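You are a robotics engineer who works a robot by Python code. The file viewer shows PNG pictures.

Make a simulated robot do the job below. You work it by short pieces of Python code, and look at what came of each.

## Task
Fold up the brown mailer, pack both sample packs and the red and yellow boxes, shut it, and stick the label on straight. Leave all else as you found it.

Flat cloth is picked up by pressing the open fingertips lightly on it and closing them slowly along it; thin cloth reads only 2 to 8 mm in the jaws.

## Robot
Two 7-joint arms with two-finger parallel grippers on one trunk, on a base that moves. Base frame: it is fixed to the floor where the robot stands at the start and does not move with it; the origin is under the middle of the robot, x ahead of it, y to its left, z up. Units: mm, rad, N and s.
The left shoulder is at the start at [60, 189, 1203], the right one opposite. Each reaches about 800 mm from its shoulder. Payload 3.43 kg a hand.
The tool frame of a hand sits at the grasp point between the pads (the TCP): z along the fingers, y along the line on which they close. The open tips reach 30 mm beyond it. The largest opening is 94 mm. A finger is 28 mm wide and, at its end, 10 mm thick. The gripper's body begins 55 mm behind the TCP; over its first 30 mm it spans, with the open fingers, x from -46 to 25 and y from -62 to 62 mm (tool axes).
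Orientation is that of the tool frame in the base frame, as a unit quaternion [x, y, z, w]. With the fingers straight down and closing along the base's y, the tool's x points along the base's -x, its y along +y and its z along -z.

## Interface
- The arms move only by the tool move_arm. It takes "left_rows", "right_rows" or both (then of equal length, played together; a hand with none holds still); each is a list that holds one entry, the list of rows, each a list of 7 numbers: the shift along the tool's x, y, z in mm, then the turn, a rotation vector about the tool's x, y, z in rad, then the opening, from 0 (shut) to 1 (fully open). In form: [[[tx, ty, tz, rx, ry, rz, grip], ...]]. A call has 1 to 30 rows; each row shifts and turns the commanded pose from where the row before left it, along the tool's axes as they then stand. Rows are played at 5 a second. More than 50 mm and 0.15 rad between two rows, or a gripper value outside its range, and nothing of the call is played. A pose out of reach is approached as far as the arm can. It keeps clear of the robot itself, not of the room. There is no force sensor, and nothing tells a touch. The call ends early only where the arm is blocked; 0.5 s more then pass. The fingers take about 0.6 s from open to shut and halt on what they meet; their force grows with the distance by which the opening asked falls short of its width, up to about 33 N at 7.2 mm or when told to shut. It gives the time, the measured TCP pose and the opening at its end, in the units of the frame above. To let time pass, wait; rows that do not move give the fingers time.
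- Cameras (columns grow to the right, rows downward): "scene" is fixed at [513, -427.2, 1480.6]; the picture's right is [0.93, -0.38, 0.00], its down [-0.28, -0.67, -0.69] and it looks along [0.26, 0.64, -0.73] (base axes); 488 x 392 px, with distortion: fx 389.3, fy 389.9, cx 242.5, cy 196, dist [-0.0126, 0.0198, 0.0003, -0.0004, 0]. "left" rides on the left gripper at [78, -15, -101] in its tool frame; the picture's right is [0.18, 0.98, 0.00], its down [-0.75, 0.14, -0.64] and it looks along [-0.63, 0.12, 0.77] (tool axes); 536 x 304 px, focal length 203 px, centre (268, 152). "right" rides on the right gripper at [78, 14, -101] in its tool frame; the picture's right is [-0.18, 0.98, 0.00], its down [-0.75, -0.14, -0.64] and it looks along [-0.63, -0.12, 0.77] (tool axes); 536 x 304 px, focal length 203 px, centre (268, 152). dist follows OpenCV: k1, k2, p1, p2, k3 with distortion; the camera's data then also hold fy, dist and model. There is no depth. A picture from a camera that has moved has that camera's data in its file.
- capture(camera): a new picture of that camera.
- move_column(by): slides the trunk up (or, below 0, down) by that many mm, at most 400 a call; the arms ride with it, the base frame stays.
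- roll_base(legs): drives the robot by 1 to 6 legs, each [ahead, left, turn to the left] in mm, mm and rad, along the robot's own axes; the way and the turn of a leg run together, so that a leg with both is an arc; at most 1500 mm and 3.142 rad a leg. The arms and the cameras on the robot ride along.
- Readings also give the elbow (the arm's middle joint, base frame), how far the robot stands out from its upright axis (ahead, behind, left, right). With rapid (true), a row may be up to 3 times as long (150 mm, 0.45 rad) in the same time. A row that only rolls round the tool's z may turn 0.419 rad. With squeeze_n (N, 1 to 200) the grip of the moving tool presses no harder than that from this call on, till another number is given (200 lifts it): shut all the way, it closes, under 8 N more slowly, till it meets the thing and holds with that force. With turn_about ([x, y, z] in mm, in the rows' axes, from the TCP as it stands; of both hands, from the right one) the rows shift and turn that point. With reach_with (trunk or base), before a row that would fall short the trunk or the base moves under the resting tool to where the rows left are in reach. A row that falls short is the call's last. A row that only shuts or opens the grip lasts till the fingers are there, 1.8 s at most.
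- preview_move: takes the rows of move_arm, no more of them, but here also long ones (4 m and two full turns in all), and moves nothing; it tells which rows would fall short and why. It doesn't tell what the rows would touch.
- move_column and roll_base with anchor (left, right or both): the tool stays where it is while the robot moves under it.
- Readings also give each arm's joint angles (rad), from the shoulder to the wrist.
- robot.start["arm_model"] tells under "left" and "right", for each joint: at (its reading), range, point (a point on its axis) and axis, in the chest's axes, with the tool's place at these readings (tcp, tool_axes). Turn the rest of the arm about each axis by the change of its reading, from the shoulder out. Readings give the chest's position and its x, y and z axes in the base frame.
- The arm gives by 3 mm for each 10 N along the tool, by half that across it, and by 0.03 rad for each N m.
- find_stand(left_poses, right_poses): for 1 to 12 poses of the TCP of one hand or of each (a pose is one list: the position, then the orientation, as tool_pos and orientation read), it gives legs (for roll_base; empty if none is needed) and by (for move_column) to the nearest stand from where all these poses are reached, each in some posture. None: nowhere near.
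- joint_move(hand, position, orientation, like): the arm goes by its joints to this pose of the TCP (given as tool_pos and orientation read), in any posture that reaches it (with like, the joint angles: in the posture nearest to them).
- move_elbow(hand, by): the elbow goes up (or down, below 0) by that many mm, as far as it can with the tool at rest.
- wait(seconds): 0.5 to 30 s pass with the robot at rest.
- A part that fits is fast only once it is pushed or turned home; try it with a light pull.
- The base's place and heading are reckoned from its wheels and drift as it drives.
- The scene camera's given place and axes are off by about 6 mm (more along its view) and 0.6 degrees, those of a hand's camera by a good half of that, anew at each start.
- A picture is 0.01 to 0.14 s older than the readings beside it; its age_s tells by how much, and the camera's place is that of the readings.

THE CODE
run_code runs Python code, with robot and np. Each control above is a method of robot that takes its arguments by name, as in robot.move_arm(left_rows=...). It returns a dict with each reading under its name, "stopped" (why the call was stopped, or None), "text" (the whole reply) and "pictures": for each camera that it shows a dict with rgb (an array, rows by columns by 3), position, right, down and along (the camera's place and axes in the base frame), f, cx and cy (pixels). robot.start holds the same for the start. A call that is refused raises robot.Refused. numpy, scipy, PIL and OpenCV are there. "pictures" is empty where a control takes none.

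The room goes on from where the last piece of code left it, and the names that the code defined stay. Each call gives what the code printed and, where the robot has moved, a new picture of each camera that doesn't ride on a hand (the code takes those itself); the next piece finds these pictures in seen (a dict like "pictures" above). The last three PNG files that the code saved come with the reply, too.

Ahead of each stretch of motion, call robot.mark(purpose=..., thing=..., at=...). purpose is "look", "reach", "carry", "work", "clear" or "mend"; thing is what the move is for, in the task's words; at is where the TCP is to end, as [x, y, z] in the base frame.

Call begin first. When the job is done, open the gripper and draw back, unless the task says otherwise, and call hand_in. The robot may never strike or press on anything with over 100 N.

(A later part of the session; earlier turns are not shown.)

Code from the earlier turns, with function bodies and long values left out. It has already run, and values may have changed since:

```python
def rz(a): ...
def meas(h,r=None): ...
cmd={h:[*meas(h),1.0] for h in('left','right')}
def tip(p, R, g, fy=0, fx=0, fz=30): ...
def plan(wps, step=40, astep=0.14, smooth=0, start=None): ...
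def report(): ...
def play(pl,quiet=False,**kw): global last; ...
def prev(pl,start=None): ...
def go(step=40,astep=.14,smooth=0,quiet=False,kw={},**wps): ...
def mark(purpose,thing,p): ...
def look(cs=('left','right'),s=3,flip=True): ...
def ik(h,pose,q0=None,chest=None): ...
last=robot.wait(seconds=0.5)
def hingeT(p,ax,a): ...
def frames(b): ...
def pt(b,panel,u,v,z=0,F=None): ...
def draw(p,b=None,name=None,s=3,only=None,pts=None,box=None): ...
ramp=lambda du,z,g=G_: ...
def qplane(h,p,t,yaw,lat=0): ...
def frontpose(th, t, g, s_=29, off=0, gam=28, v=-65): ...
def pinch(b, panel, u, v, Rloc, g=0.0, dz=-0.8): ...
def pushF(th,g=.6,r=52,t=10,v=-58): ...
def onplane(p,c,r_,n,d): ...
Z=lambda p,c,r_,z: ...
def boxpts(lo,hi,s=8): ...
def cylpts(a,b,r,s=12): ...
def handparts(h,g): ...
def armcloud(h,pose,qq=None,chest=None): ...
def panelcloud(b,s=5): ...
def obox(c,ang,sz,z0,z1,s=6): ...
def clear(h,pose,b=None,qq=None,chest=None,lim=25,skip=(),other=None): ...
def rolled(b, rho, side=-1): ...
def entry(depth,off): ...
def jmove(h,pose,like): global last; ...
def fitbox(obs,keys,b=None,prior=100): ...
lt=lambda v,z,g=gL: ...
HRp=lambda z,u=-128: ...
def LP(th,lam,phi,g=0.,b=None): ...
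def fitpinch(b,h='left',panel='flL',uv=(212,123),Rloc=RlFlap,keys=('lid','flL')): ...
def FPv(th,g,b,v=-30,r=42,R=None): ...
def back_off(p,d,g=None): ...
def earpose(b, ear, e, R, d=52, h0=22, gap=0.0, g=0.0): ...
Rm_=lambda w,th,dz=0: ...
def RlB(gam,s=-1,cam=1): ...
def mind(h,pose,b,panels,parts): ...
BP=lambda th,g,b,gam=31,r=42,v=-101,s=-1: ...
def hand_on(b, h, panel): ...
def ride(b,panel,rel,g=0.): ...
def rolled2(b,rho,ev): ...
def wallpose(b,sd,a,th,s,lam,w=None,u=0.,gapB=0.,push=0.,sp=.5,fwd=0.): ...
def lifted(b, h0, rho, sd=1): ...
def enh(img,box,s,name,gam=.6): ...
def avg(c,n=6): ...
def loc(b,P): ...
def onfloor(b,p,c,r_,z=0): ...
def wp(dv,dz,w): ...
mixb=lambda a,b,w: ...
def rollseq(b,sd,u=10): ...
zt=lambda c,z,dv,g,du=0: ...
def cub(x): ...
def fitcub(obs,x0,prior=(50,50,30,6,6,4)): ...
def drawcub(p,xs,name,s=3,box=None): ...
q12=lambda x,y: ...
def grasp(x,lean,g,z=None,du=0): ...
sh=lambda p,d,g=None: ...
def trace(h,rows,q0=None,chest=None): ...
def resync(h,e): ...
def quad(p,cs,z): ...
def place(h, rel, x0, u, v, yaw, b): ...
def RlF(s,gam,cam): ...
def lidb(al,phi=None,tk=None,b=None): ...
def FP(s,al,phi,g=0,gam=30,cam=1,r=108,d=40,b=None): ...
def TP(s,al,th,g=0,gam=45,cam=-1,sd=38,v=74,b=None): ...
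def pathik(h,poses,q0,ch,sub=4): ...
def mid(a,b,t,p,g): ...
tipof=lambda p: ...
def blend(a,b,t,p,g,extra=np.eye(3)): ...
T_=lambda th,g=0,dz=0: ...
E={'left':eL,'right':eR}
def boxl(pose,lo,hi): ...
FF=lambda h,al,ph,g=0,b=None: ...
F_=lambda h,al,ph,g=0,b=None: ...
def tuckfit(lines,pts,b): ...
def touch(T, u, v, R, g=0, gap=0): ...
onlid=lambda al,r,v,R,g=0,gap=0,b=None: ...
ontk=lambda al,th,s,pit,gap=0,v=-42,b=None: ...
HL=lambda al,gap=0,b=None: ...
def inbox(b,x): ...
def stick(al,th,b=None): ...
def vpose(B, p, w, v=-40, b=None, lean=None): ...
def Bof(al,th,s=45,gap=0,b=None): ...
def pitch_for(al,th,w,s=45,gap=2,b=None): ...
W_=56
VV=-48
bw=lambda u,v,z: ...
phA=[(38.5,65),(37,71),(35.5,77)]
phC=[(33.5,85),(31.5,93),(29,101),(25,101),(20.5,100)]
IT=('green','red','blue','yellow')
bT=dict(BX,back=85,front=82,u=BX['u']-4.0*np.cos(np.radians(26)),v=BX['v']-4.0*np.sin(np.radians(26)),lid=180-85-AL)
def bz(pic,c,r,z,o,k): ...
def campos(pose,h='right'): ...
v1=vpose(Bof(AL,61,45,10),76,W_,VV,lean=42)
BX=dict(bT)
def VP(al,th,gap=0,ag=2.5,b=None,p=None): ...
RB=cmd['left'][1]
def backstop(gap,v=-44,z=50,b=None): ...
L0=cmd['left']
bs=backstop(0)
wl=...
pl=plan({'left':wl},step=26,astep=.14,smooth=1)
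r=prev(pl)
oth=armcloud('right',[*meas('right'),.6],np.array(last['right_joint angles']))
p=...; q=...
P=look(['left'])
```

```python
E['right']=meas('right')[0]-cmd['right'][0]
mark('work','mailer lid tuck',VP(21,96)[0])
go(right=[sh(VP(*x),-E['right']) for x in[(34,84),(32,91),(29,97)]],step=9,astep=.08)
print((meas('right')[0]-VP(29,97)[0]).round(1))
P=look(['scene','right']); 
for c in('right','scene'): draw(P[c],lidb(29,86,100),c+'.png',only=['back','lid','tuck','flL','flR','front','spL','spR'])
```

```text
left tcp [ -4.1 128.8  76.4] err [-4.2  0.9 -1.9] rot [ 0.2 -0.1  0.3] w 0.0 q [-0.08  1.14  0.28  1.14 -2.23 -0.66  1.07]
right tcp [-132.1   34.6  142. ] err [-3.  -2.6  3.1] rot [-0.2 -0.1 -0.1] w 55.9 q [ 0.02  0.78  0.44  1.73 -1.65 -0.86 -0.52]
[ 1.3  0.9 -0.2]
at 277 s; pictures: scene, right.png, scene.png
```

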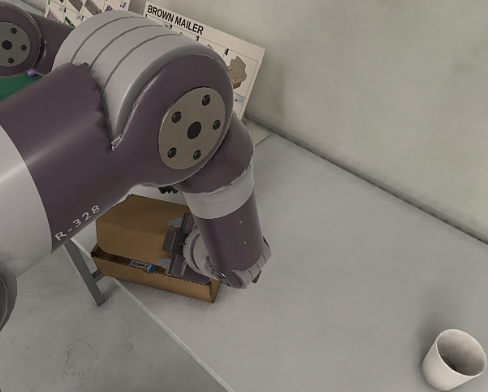

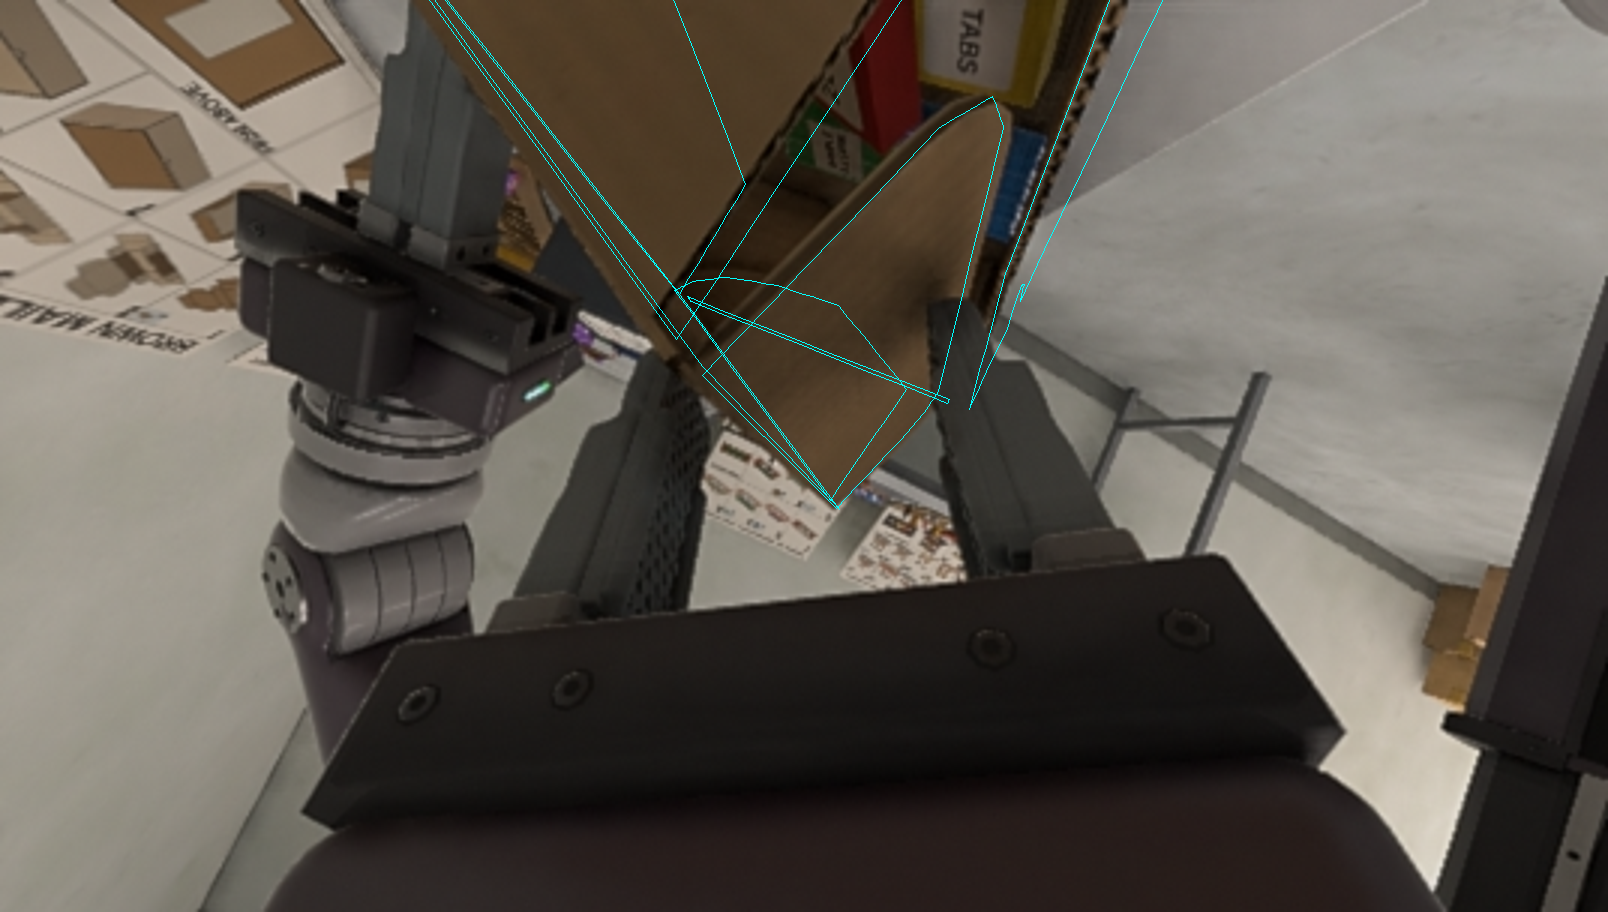

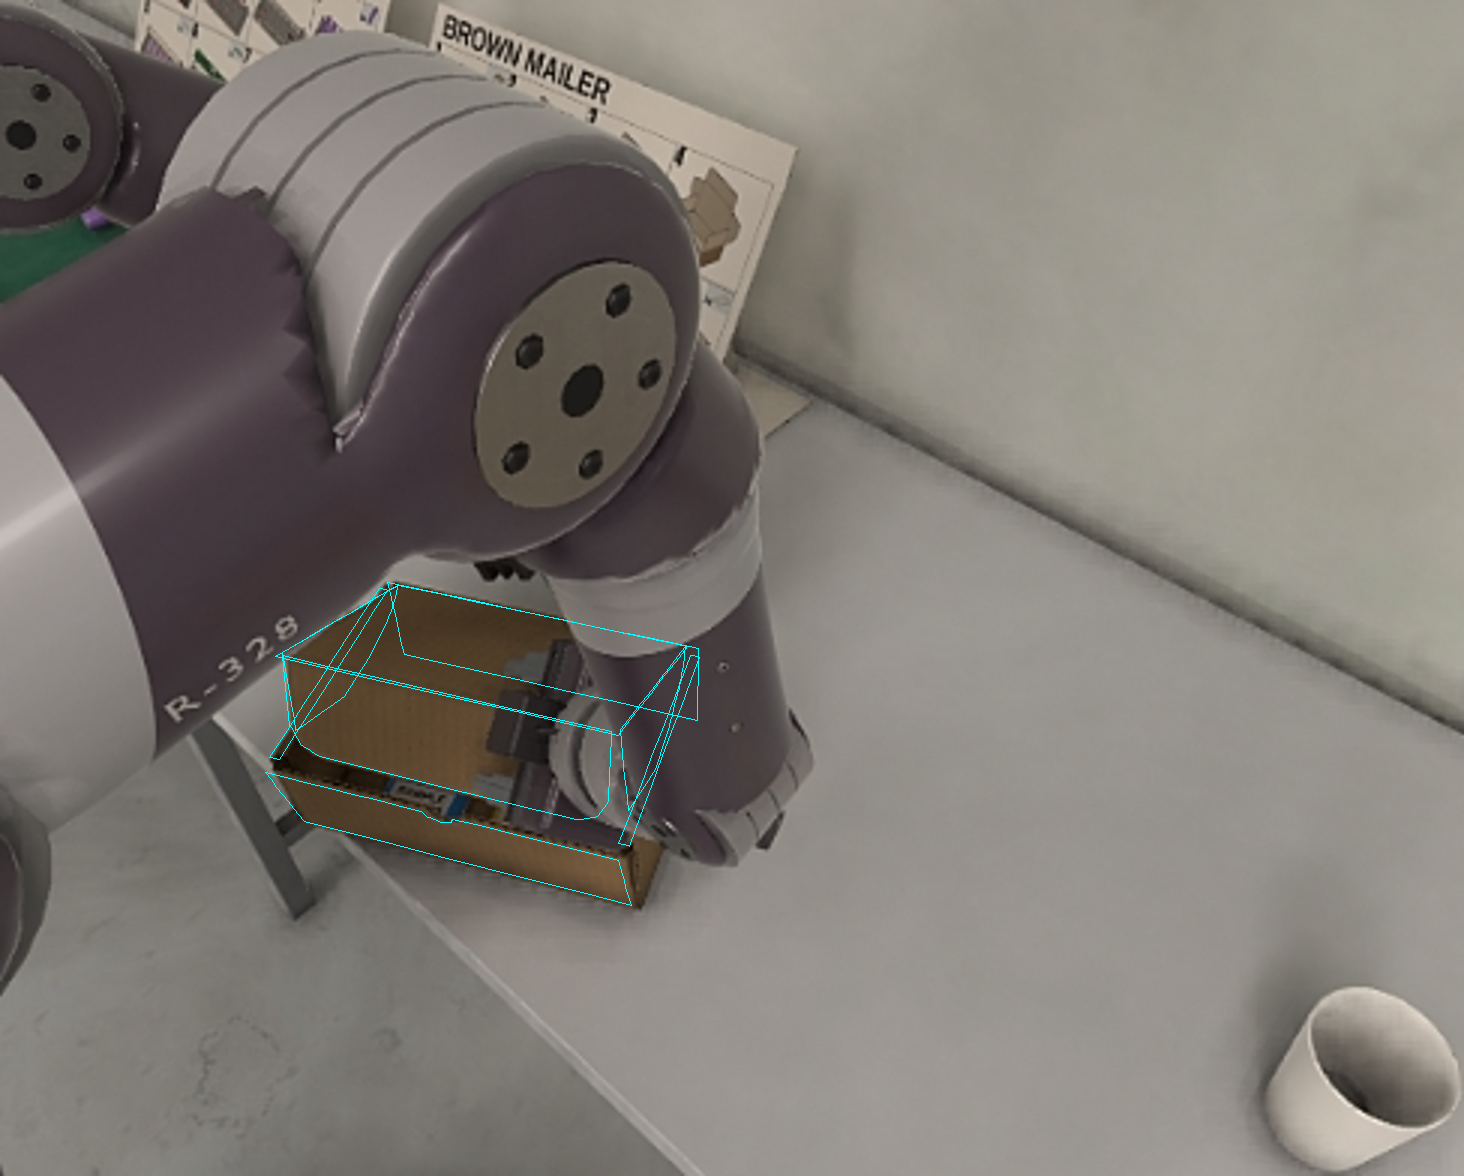

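```python
fw=rz(26)@[1,0,0]; b4=dict(BX,u=BX['u']+4*fw[0],v=BX['v']+4*fw[1])
OFF=3.4
def tipcorners(pose,w,upper,b):
    m=frames(b)['bot'][:3,:3]@[1,0,1]; s=np.sign(pose[1][:,1]@m)*(1 if upper else -1)
    return pose[0]+np.array([[x,s*(w/2+t),29.3] for x in(-11,11) for t in(0,8)])@pose[1].T
def onface(T,P): return (np.c_[P,np.ones(len(P))]@np.linalg.inv(T).T)[:,:3]
def AP(al,r,p,gap=0,b=None,w=W_):
    b=b or b4; bb=lidb(al,None,None,b); T=frames(bb)['lid']; n=-T[:3,2]
    A=inbox(bb,(T@[148.5+r,0,-2.2,1])[:3])[[0,2]]; m=np.array([np.sin(np.radians(p)),np.cos(np.radians(p))])
    ps=vpose(A-w*m,p,w,VV,b); d=(-onface(T,tipcorners(ps,w,True,b))[:,2]).min()-2.2
    return sh(ps,n*(OFF+gap-d))
def theta_of(ps,al,b):
    for th in np.arange(70,125,.5):
        c=onface(frames(lidb(al,None,th,b))['tuck'],tipcorners(ps,W_,False,b)); i=np.argmax(c[:,2])
        if -c[i,2]-2.2>=OFF: return th,round(c[i,0]-297)
ps=[*meas('right'),0]
for al in(28,29,30): print(al,onface(frames(lidb(al,None,None,b4))['lid'],tipcorners(ps,W_,True,b4))[2].round(1),theta_of(ps,al,b4))
print('pitch now',pitch_for(29,97,W_,gap=2.5)[0])
sq=[(26,120,52),(23,117,53),(20,113,57),(17,110,62),(14,108,70),(11,108,80),(8,108,90),(5.5,108,98)]
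q=np.array(last['right_joint angles']); oth=armcloud('left',[*meas('left'),0],np.array(last['left_joint angles']))
for x in sq+[(0,108,98)]:
    p=AP(*x); q,e=ik('right',p,q); th=theta_of(p,x[0],b4); tt=max(88,th[0]); bb=lidb(x[0],87,tt,b4)
    print(x,th,'B',inbox(b4,tipcorners(p,W_,False,b4)[2])[[0,2]].round(),'tucktip',inbox(b4,pt(bb,'tuck',366,0,-.8))[[0,2]].round(),q[4:].round(2),clear('right',p,bb,q,lim=14,skip=IT+('lid','tuck'),other=oth))
prev({'right':[sh(AP(*x),-E['right']) for x in sq]});
```

```text
28 [267.3 -47.9  -5.4] (np.float64(98.5), 43)
29 [267.3 -47.9  -3.3] (np.float64(99.0), 46)
30 [267.4 -47.9  -1.3] (np.float64(99.5), 49)
pitch now 58.439759240238104
(26, 120, 52) (np.float64(101.0), 45) B [-68.  94.] tucktip [-69.  70.] [-1.54 -0.91 -0.72] 
(23, 117, 53) (np.float64(101.0), 44) B [-68.  88.] tucktip [-69.  62.] [-1.55 -0.9  -0.7 ] finger-front 12
(20, 113, 57) (np.float64(99.5), 40) B [-69.  84.] tucktip [-70.  55.] [-1.61 -0.87 -0.59] finger-front 9
(17, 110, 62) (np.float64(96.5), 34) B [-71.  82.] tucktip [-72.  47.] [-1.71 -0.84 -0.43] finger-front 6
(14, 108, 70) (np.float64(88.0), 27) B [-74.  83.] tucktip [-81.  41.] [-1.88 -0.81 -0.16] finger-front 5
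(11, 108, 80) (np.float64(70.0), 18) B [-78.  87.] tucktip [-79.  33.] [-2.11 -0.84  0.19] finger-front 12
(8, 108, 90) (np.float64(70.0), 8) B [-80.  91.] tucktip [-77.  24.] [-2.31 -0.94  0.51] 
(5.5, 108, 98) (np.float64(70.0), -2) B [-80.  95.] tucktip [-75.  17.] [-2.44 -1.05  0.73] 
(0, 108, 98) (np.float64(70.0), -8) B [-81.  85.] tucktip [-69.   3.] [-2.43 -1.04  0.72] finger-front 12
8 rows: every row is in reach
at 277 s; pictures: scene
```

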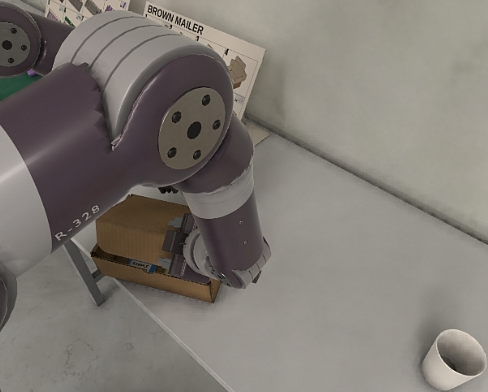

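```python
E['right']=meas('right')[0]-cmd['right'][0]
sq=[(25.5,119,54),(23,117,54),(20,113,58),(17,110,64),(14,108,73),(11,108,83),(8.5,108,91),(6,108,97)]
mark('work','mailer lid',AP(0,108,98)[0])
go(right=[sh(AP(*x),-E['right']) for x in sq],step=9,astep=.09)
print((meas('right')[0]-AP(*sq[-1])[0]).round(1))
P=look(['scene','left','right']); 
for c in('left','right','scene'): draw(P[c],lidb(6,86,86,b4),c+'.png',only=['back','lid','front','spL','spR'])
```

```text
left tcp [ -4.1 129.   76.2] err [-4.2  1.1 -2.1] rot [ 0.1 -0.1  0.1] w 0.0 q [-0.08  1.14  0.28  1.14 -2.23 -0.66  1.07]
right tcp [-121.8   38.9  122.2] err [-2.6 -2.9  4.7] rot [-0.2 -0.2 -0. ] w 55.8 q [-0.09  1.09  0.11  1.44 -2.42 -1.02  0.69]
[ 0.4 -0.3  1.7]
at 279 s; pictures: scene, left.png, right.png, scene.png
```

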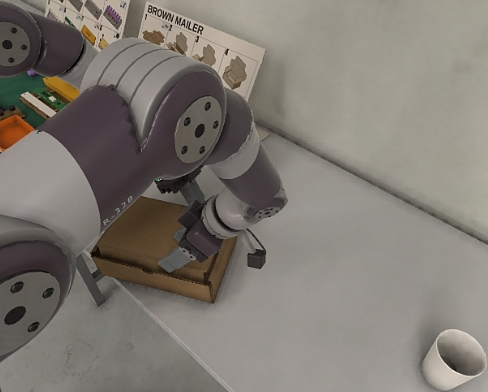

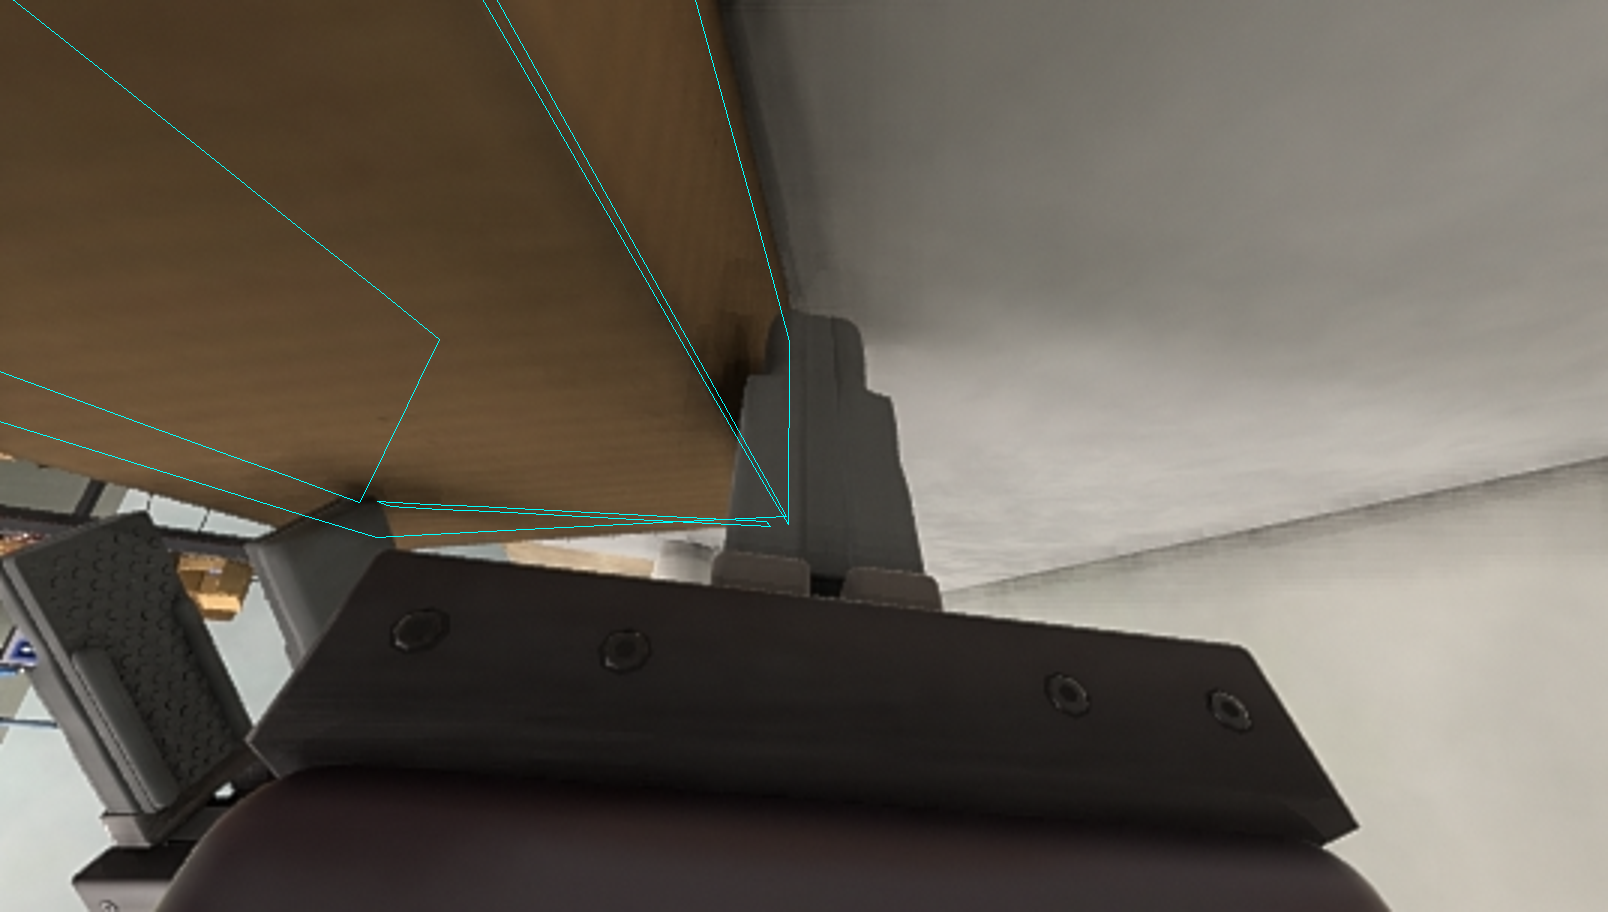

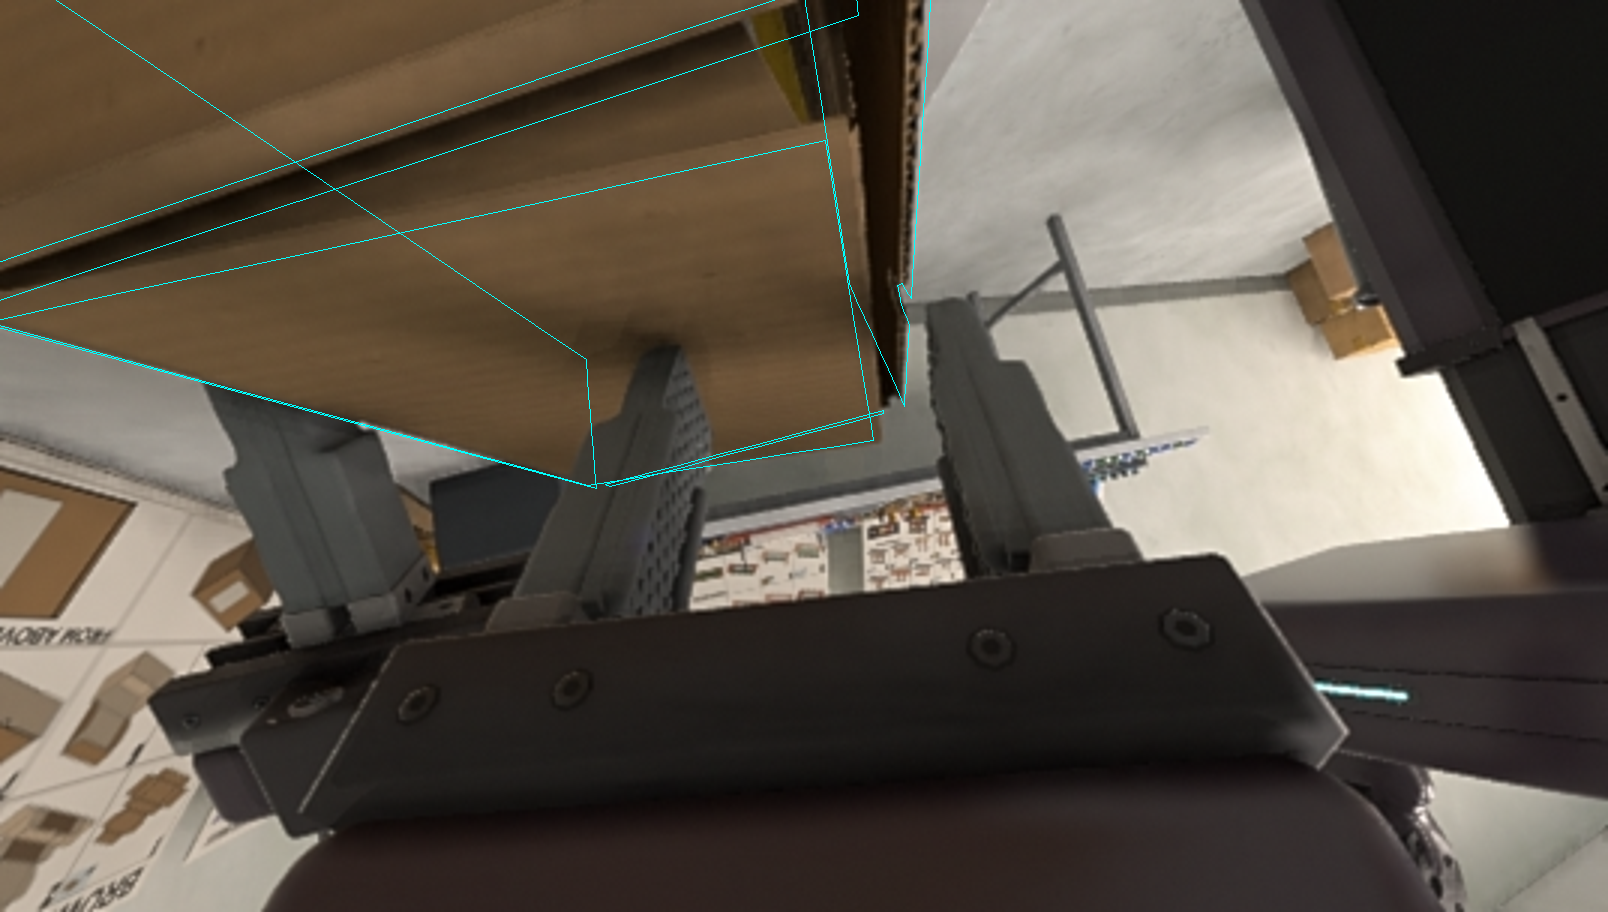

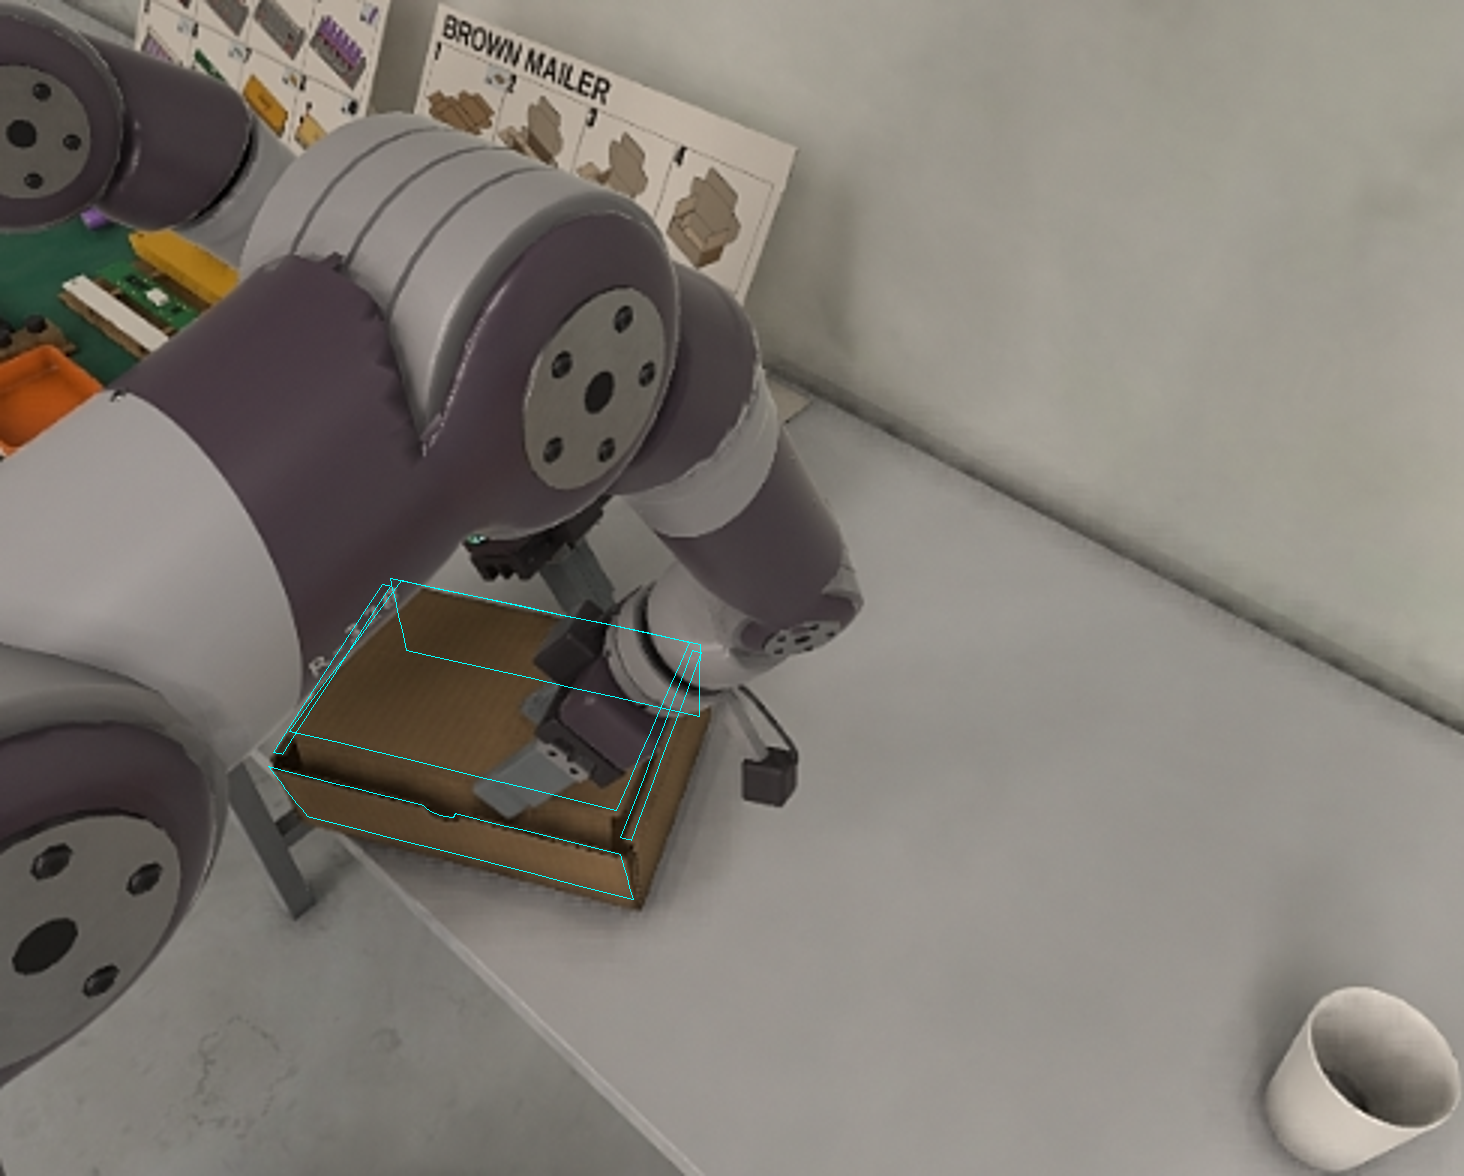

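```python
R0=cmd['right']; e0=meas('right')[0]-R0[0]
go(right=[sh(R0,[0,0,-8])],step=4,quiet=True); e1=meas('right')[0]-cmd['right'][0]; print('lag 1',(e1-e0).round(1))
if e1[2]-e0[2]<6:
    go(right=[sh(R0,[0,0,-13])],step=3,quiet=True); e2=meas('right')[0]-cmd['right'][0]; print('lag 2',(e2-e0).round(1))
report()
P=look(['scene','right']); 
for c in('right','scene'): draw(P[c],lidb(0,86,83,b4),c+'.png',only=['back','lid','front','spL','spR'])
```

```text
lag 1 [ 0.  -0.6  0.9]
lag 2 [-0.9 -1.4  5.5]
left tcp [ -3.6 130.3  76.6] err [-3.7  2.4 -1.7] rot [ 0.1 -0.2  0.3] w 0.0 q [-0.08  1.14  0.27  1.13 -2.24 -0.66  1.07]
right tcp [-122.7   37.5  114.7] err [-3.6 -4.3 10.2] rot [ 0.3 -0.6 -0. ] w 54.6 q [-0.08  1.12  0.12  1.42 -2.4  -1.01  0.67]
at 280 s; pictures: scene, right.png, scene.png
```

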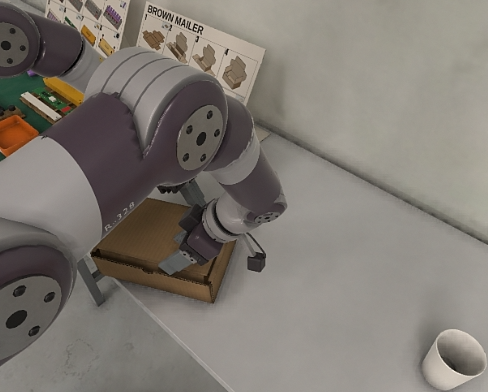

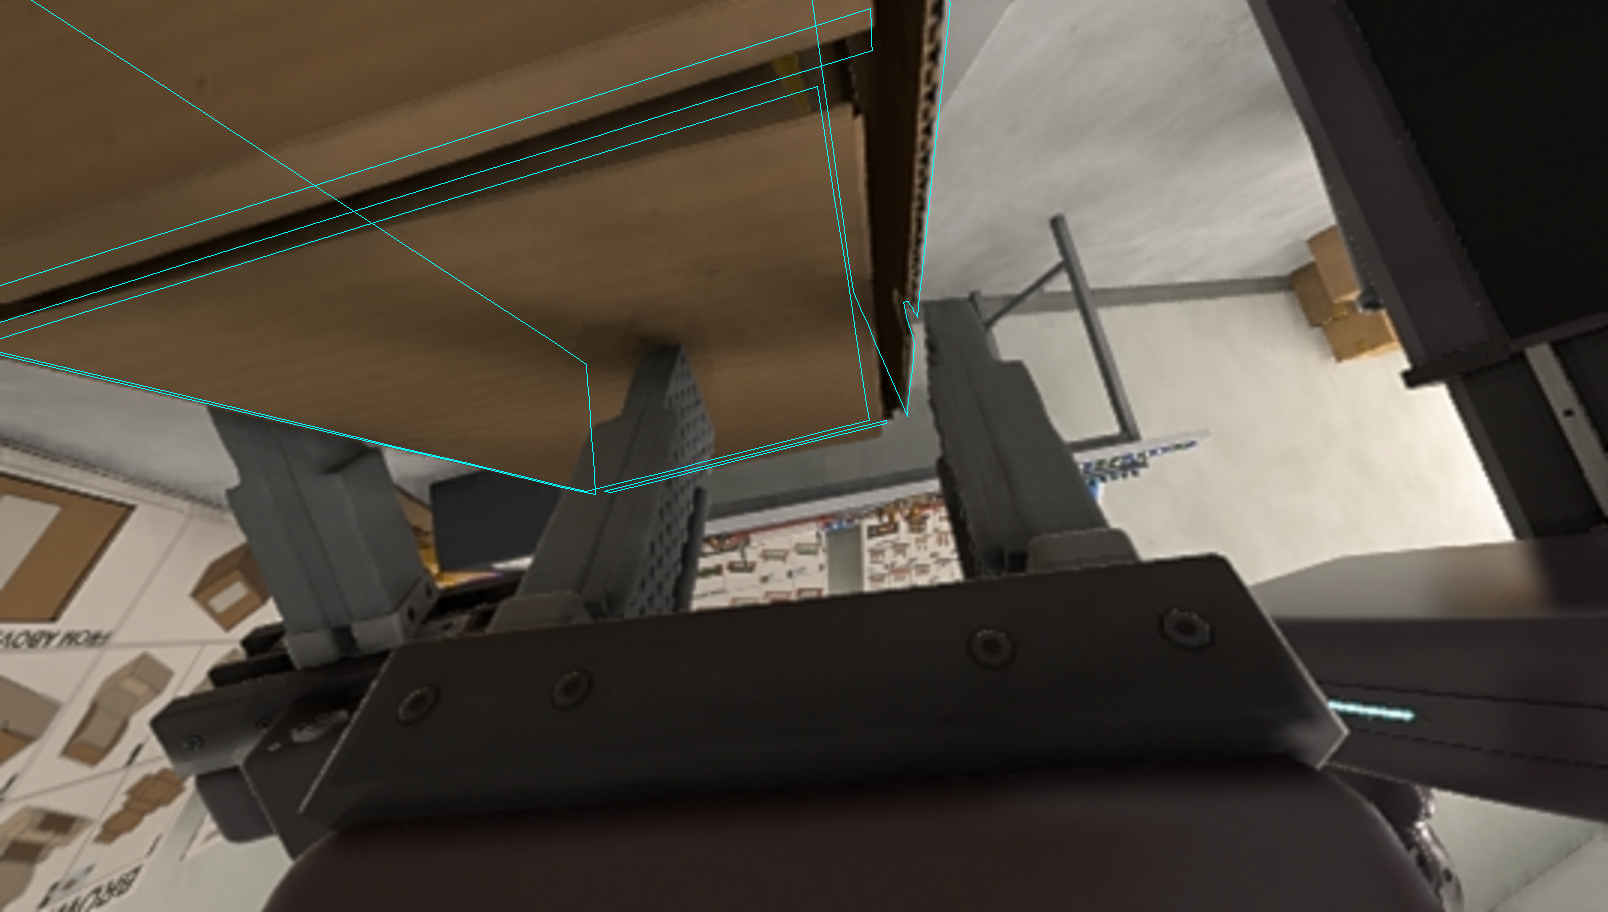

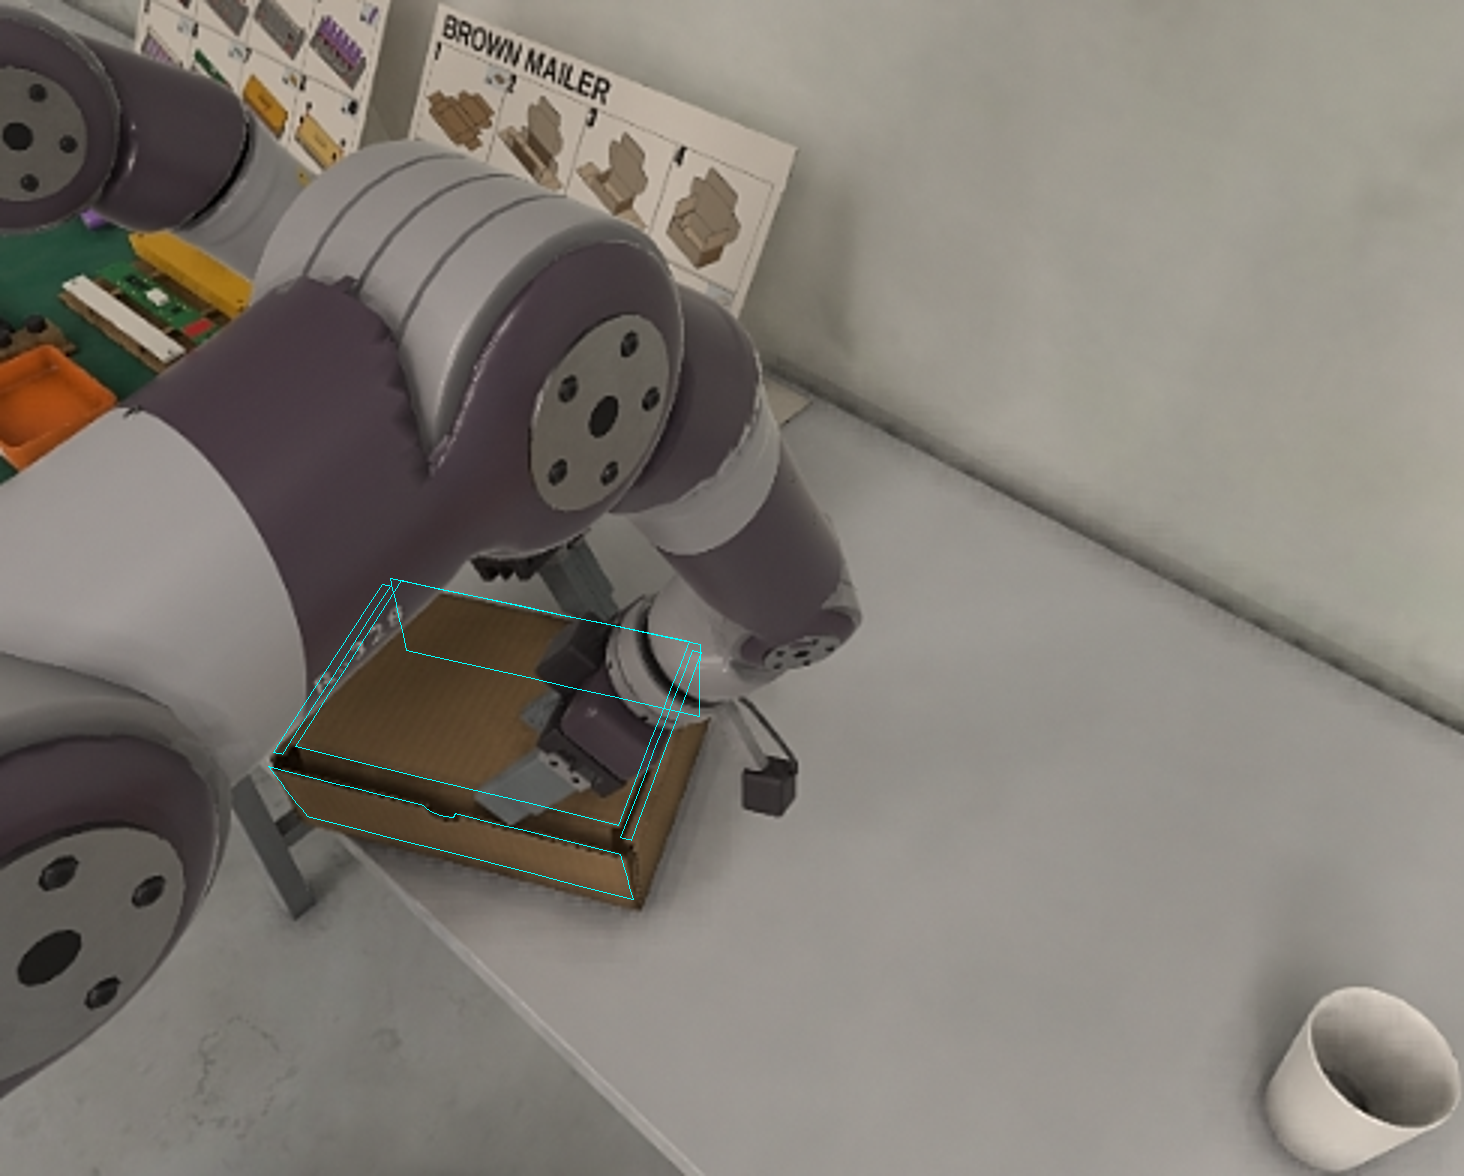

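```python
go(right=[sh(R0,[0,0,-18])],step=2.5,quiet=True); e3=meas('right')[0]-cmd['right'][0]; print('lag 3',(e3-e0).round(1)); report()
P=look(['right']); draw(P['right'],lidb(0,86,83,b4),'right.png',only=['back','lid','front','spL','spR']);
```

```text
lag 3 [ 0.4 -1.7  8.5]
left tcp [ -3.6 130.3  76.6] err [-3.7  2.4 -1.7] rot [ 0.1 -0.2  0.2] w 0.0 q [-0.08  1.15  0.27  1.13 -2.24 -0.66  1.07]
right tcp [-121.4   37.3  112.7] err [-2.2 -4.5 13.2] rot [ 1.1 -1.1  0.2] w 54.4 q [-0.08  1.12  0.12  1.42 -2.4  -1.02  0.65]
at 281 s; pictures: scene, right.png
```

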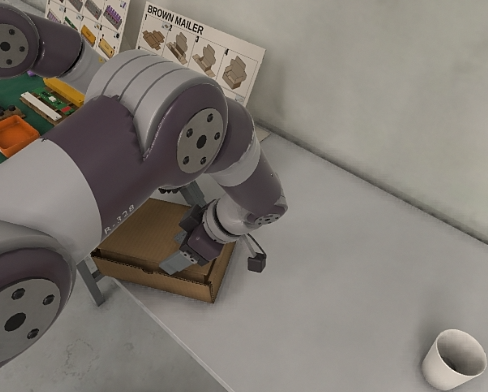

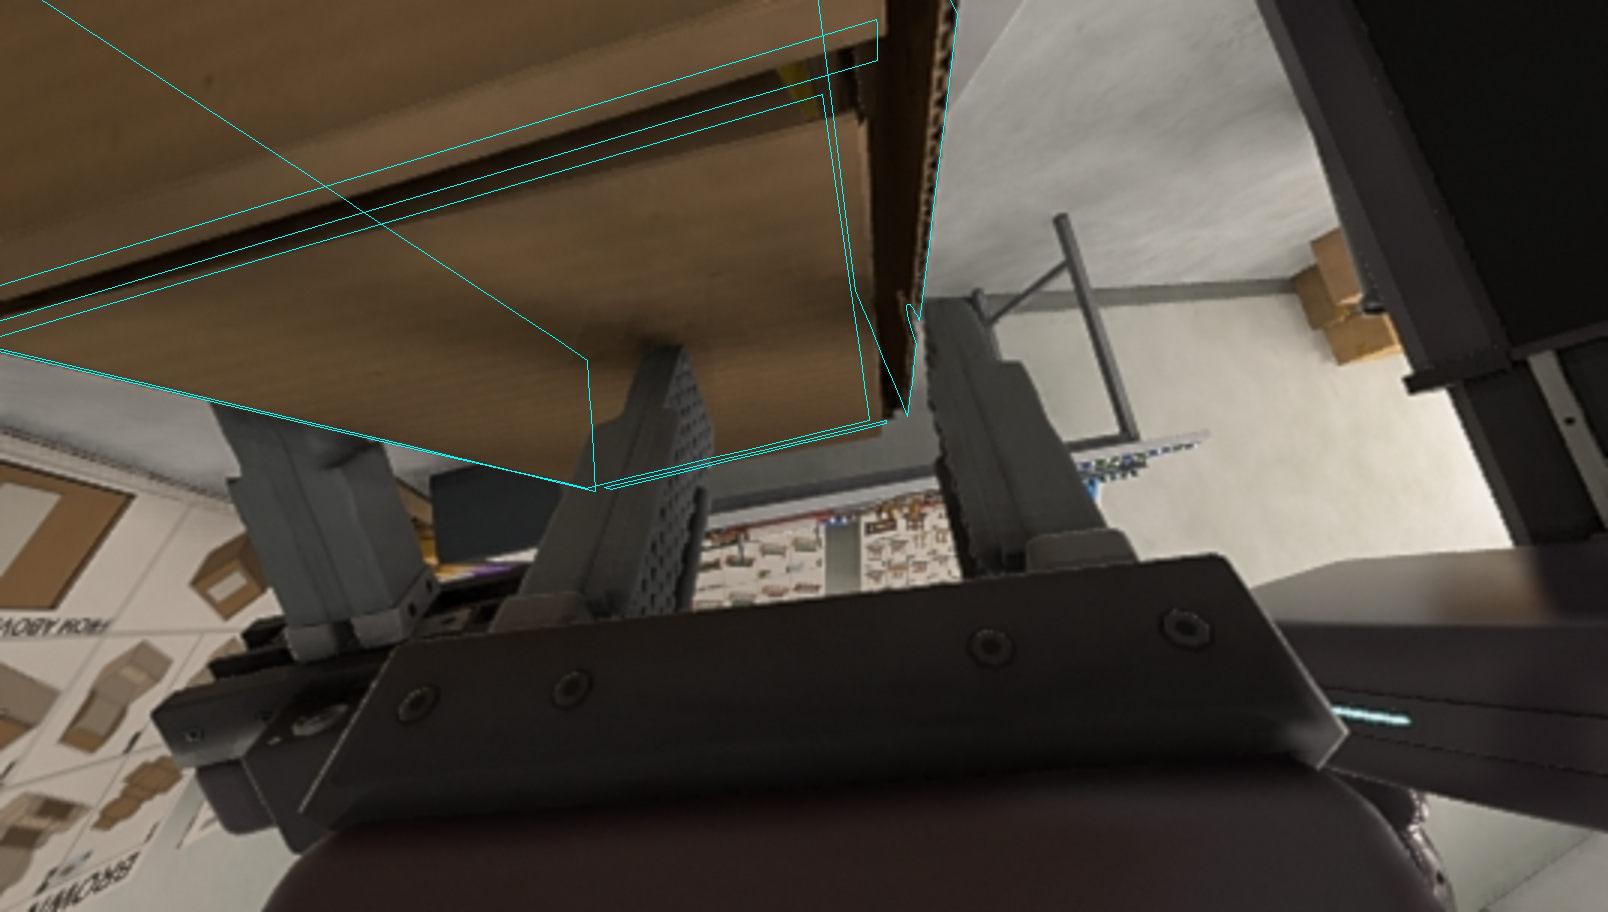

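```python
mark('mend','mailer lid',R0[0]+[0,0,3])
go(right=[sh(R0,[0,0,-7]),sh(R0,[0,0,2])],step=4)
P=look(['scene','left','right']); 
for c in('left','right','scene'): draw(P[c],lidb(0,86,83,b4),c+'.png',only=['back','lid','front','spL','spR'])
```

```text
left tcp [ -2.6 129.8  76.2] err [-2.7  1.9 -2.1] rot [ 0.2 -0.   0.1] w 0.0 q [-0.08  1.14  0.28  1.14 -2.23 -0.66  1.07]
right tcp [-124.3   39.6  122.3] err [-5.2 -2.2  2.8] rot [-0.2 -0.1  0. ] w 55.8 q [-0.09  1.09  0.12  1.45 -2.41 -1.02  0.69]
at 283 s; pictures: scene, left.png, right.png, scene.png
```

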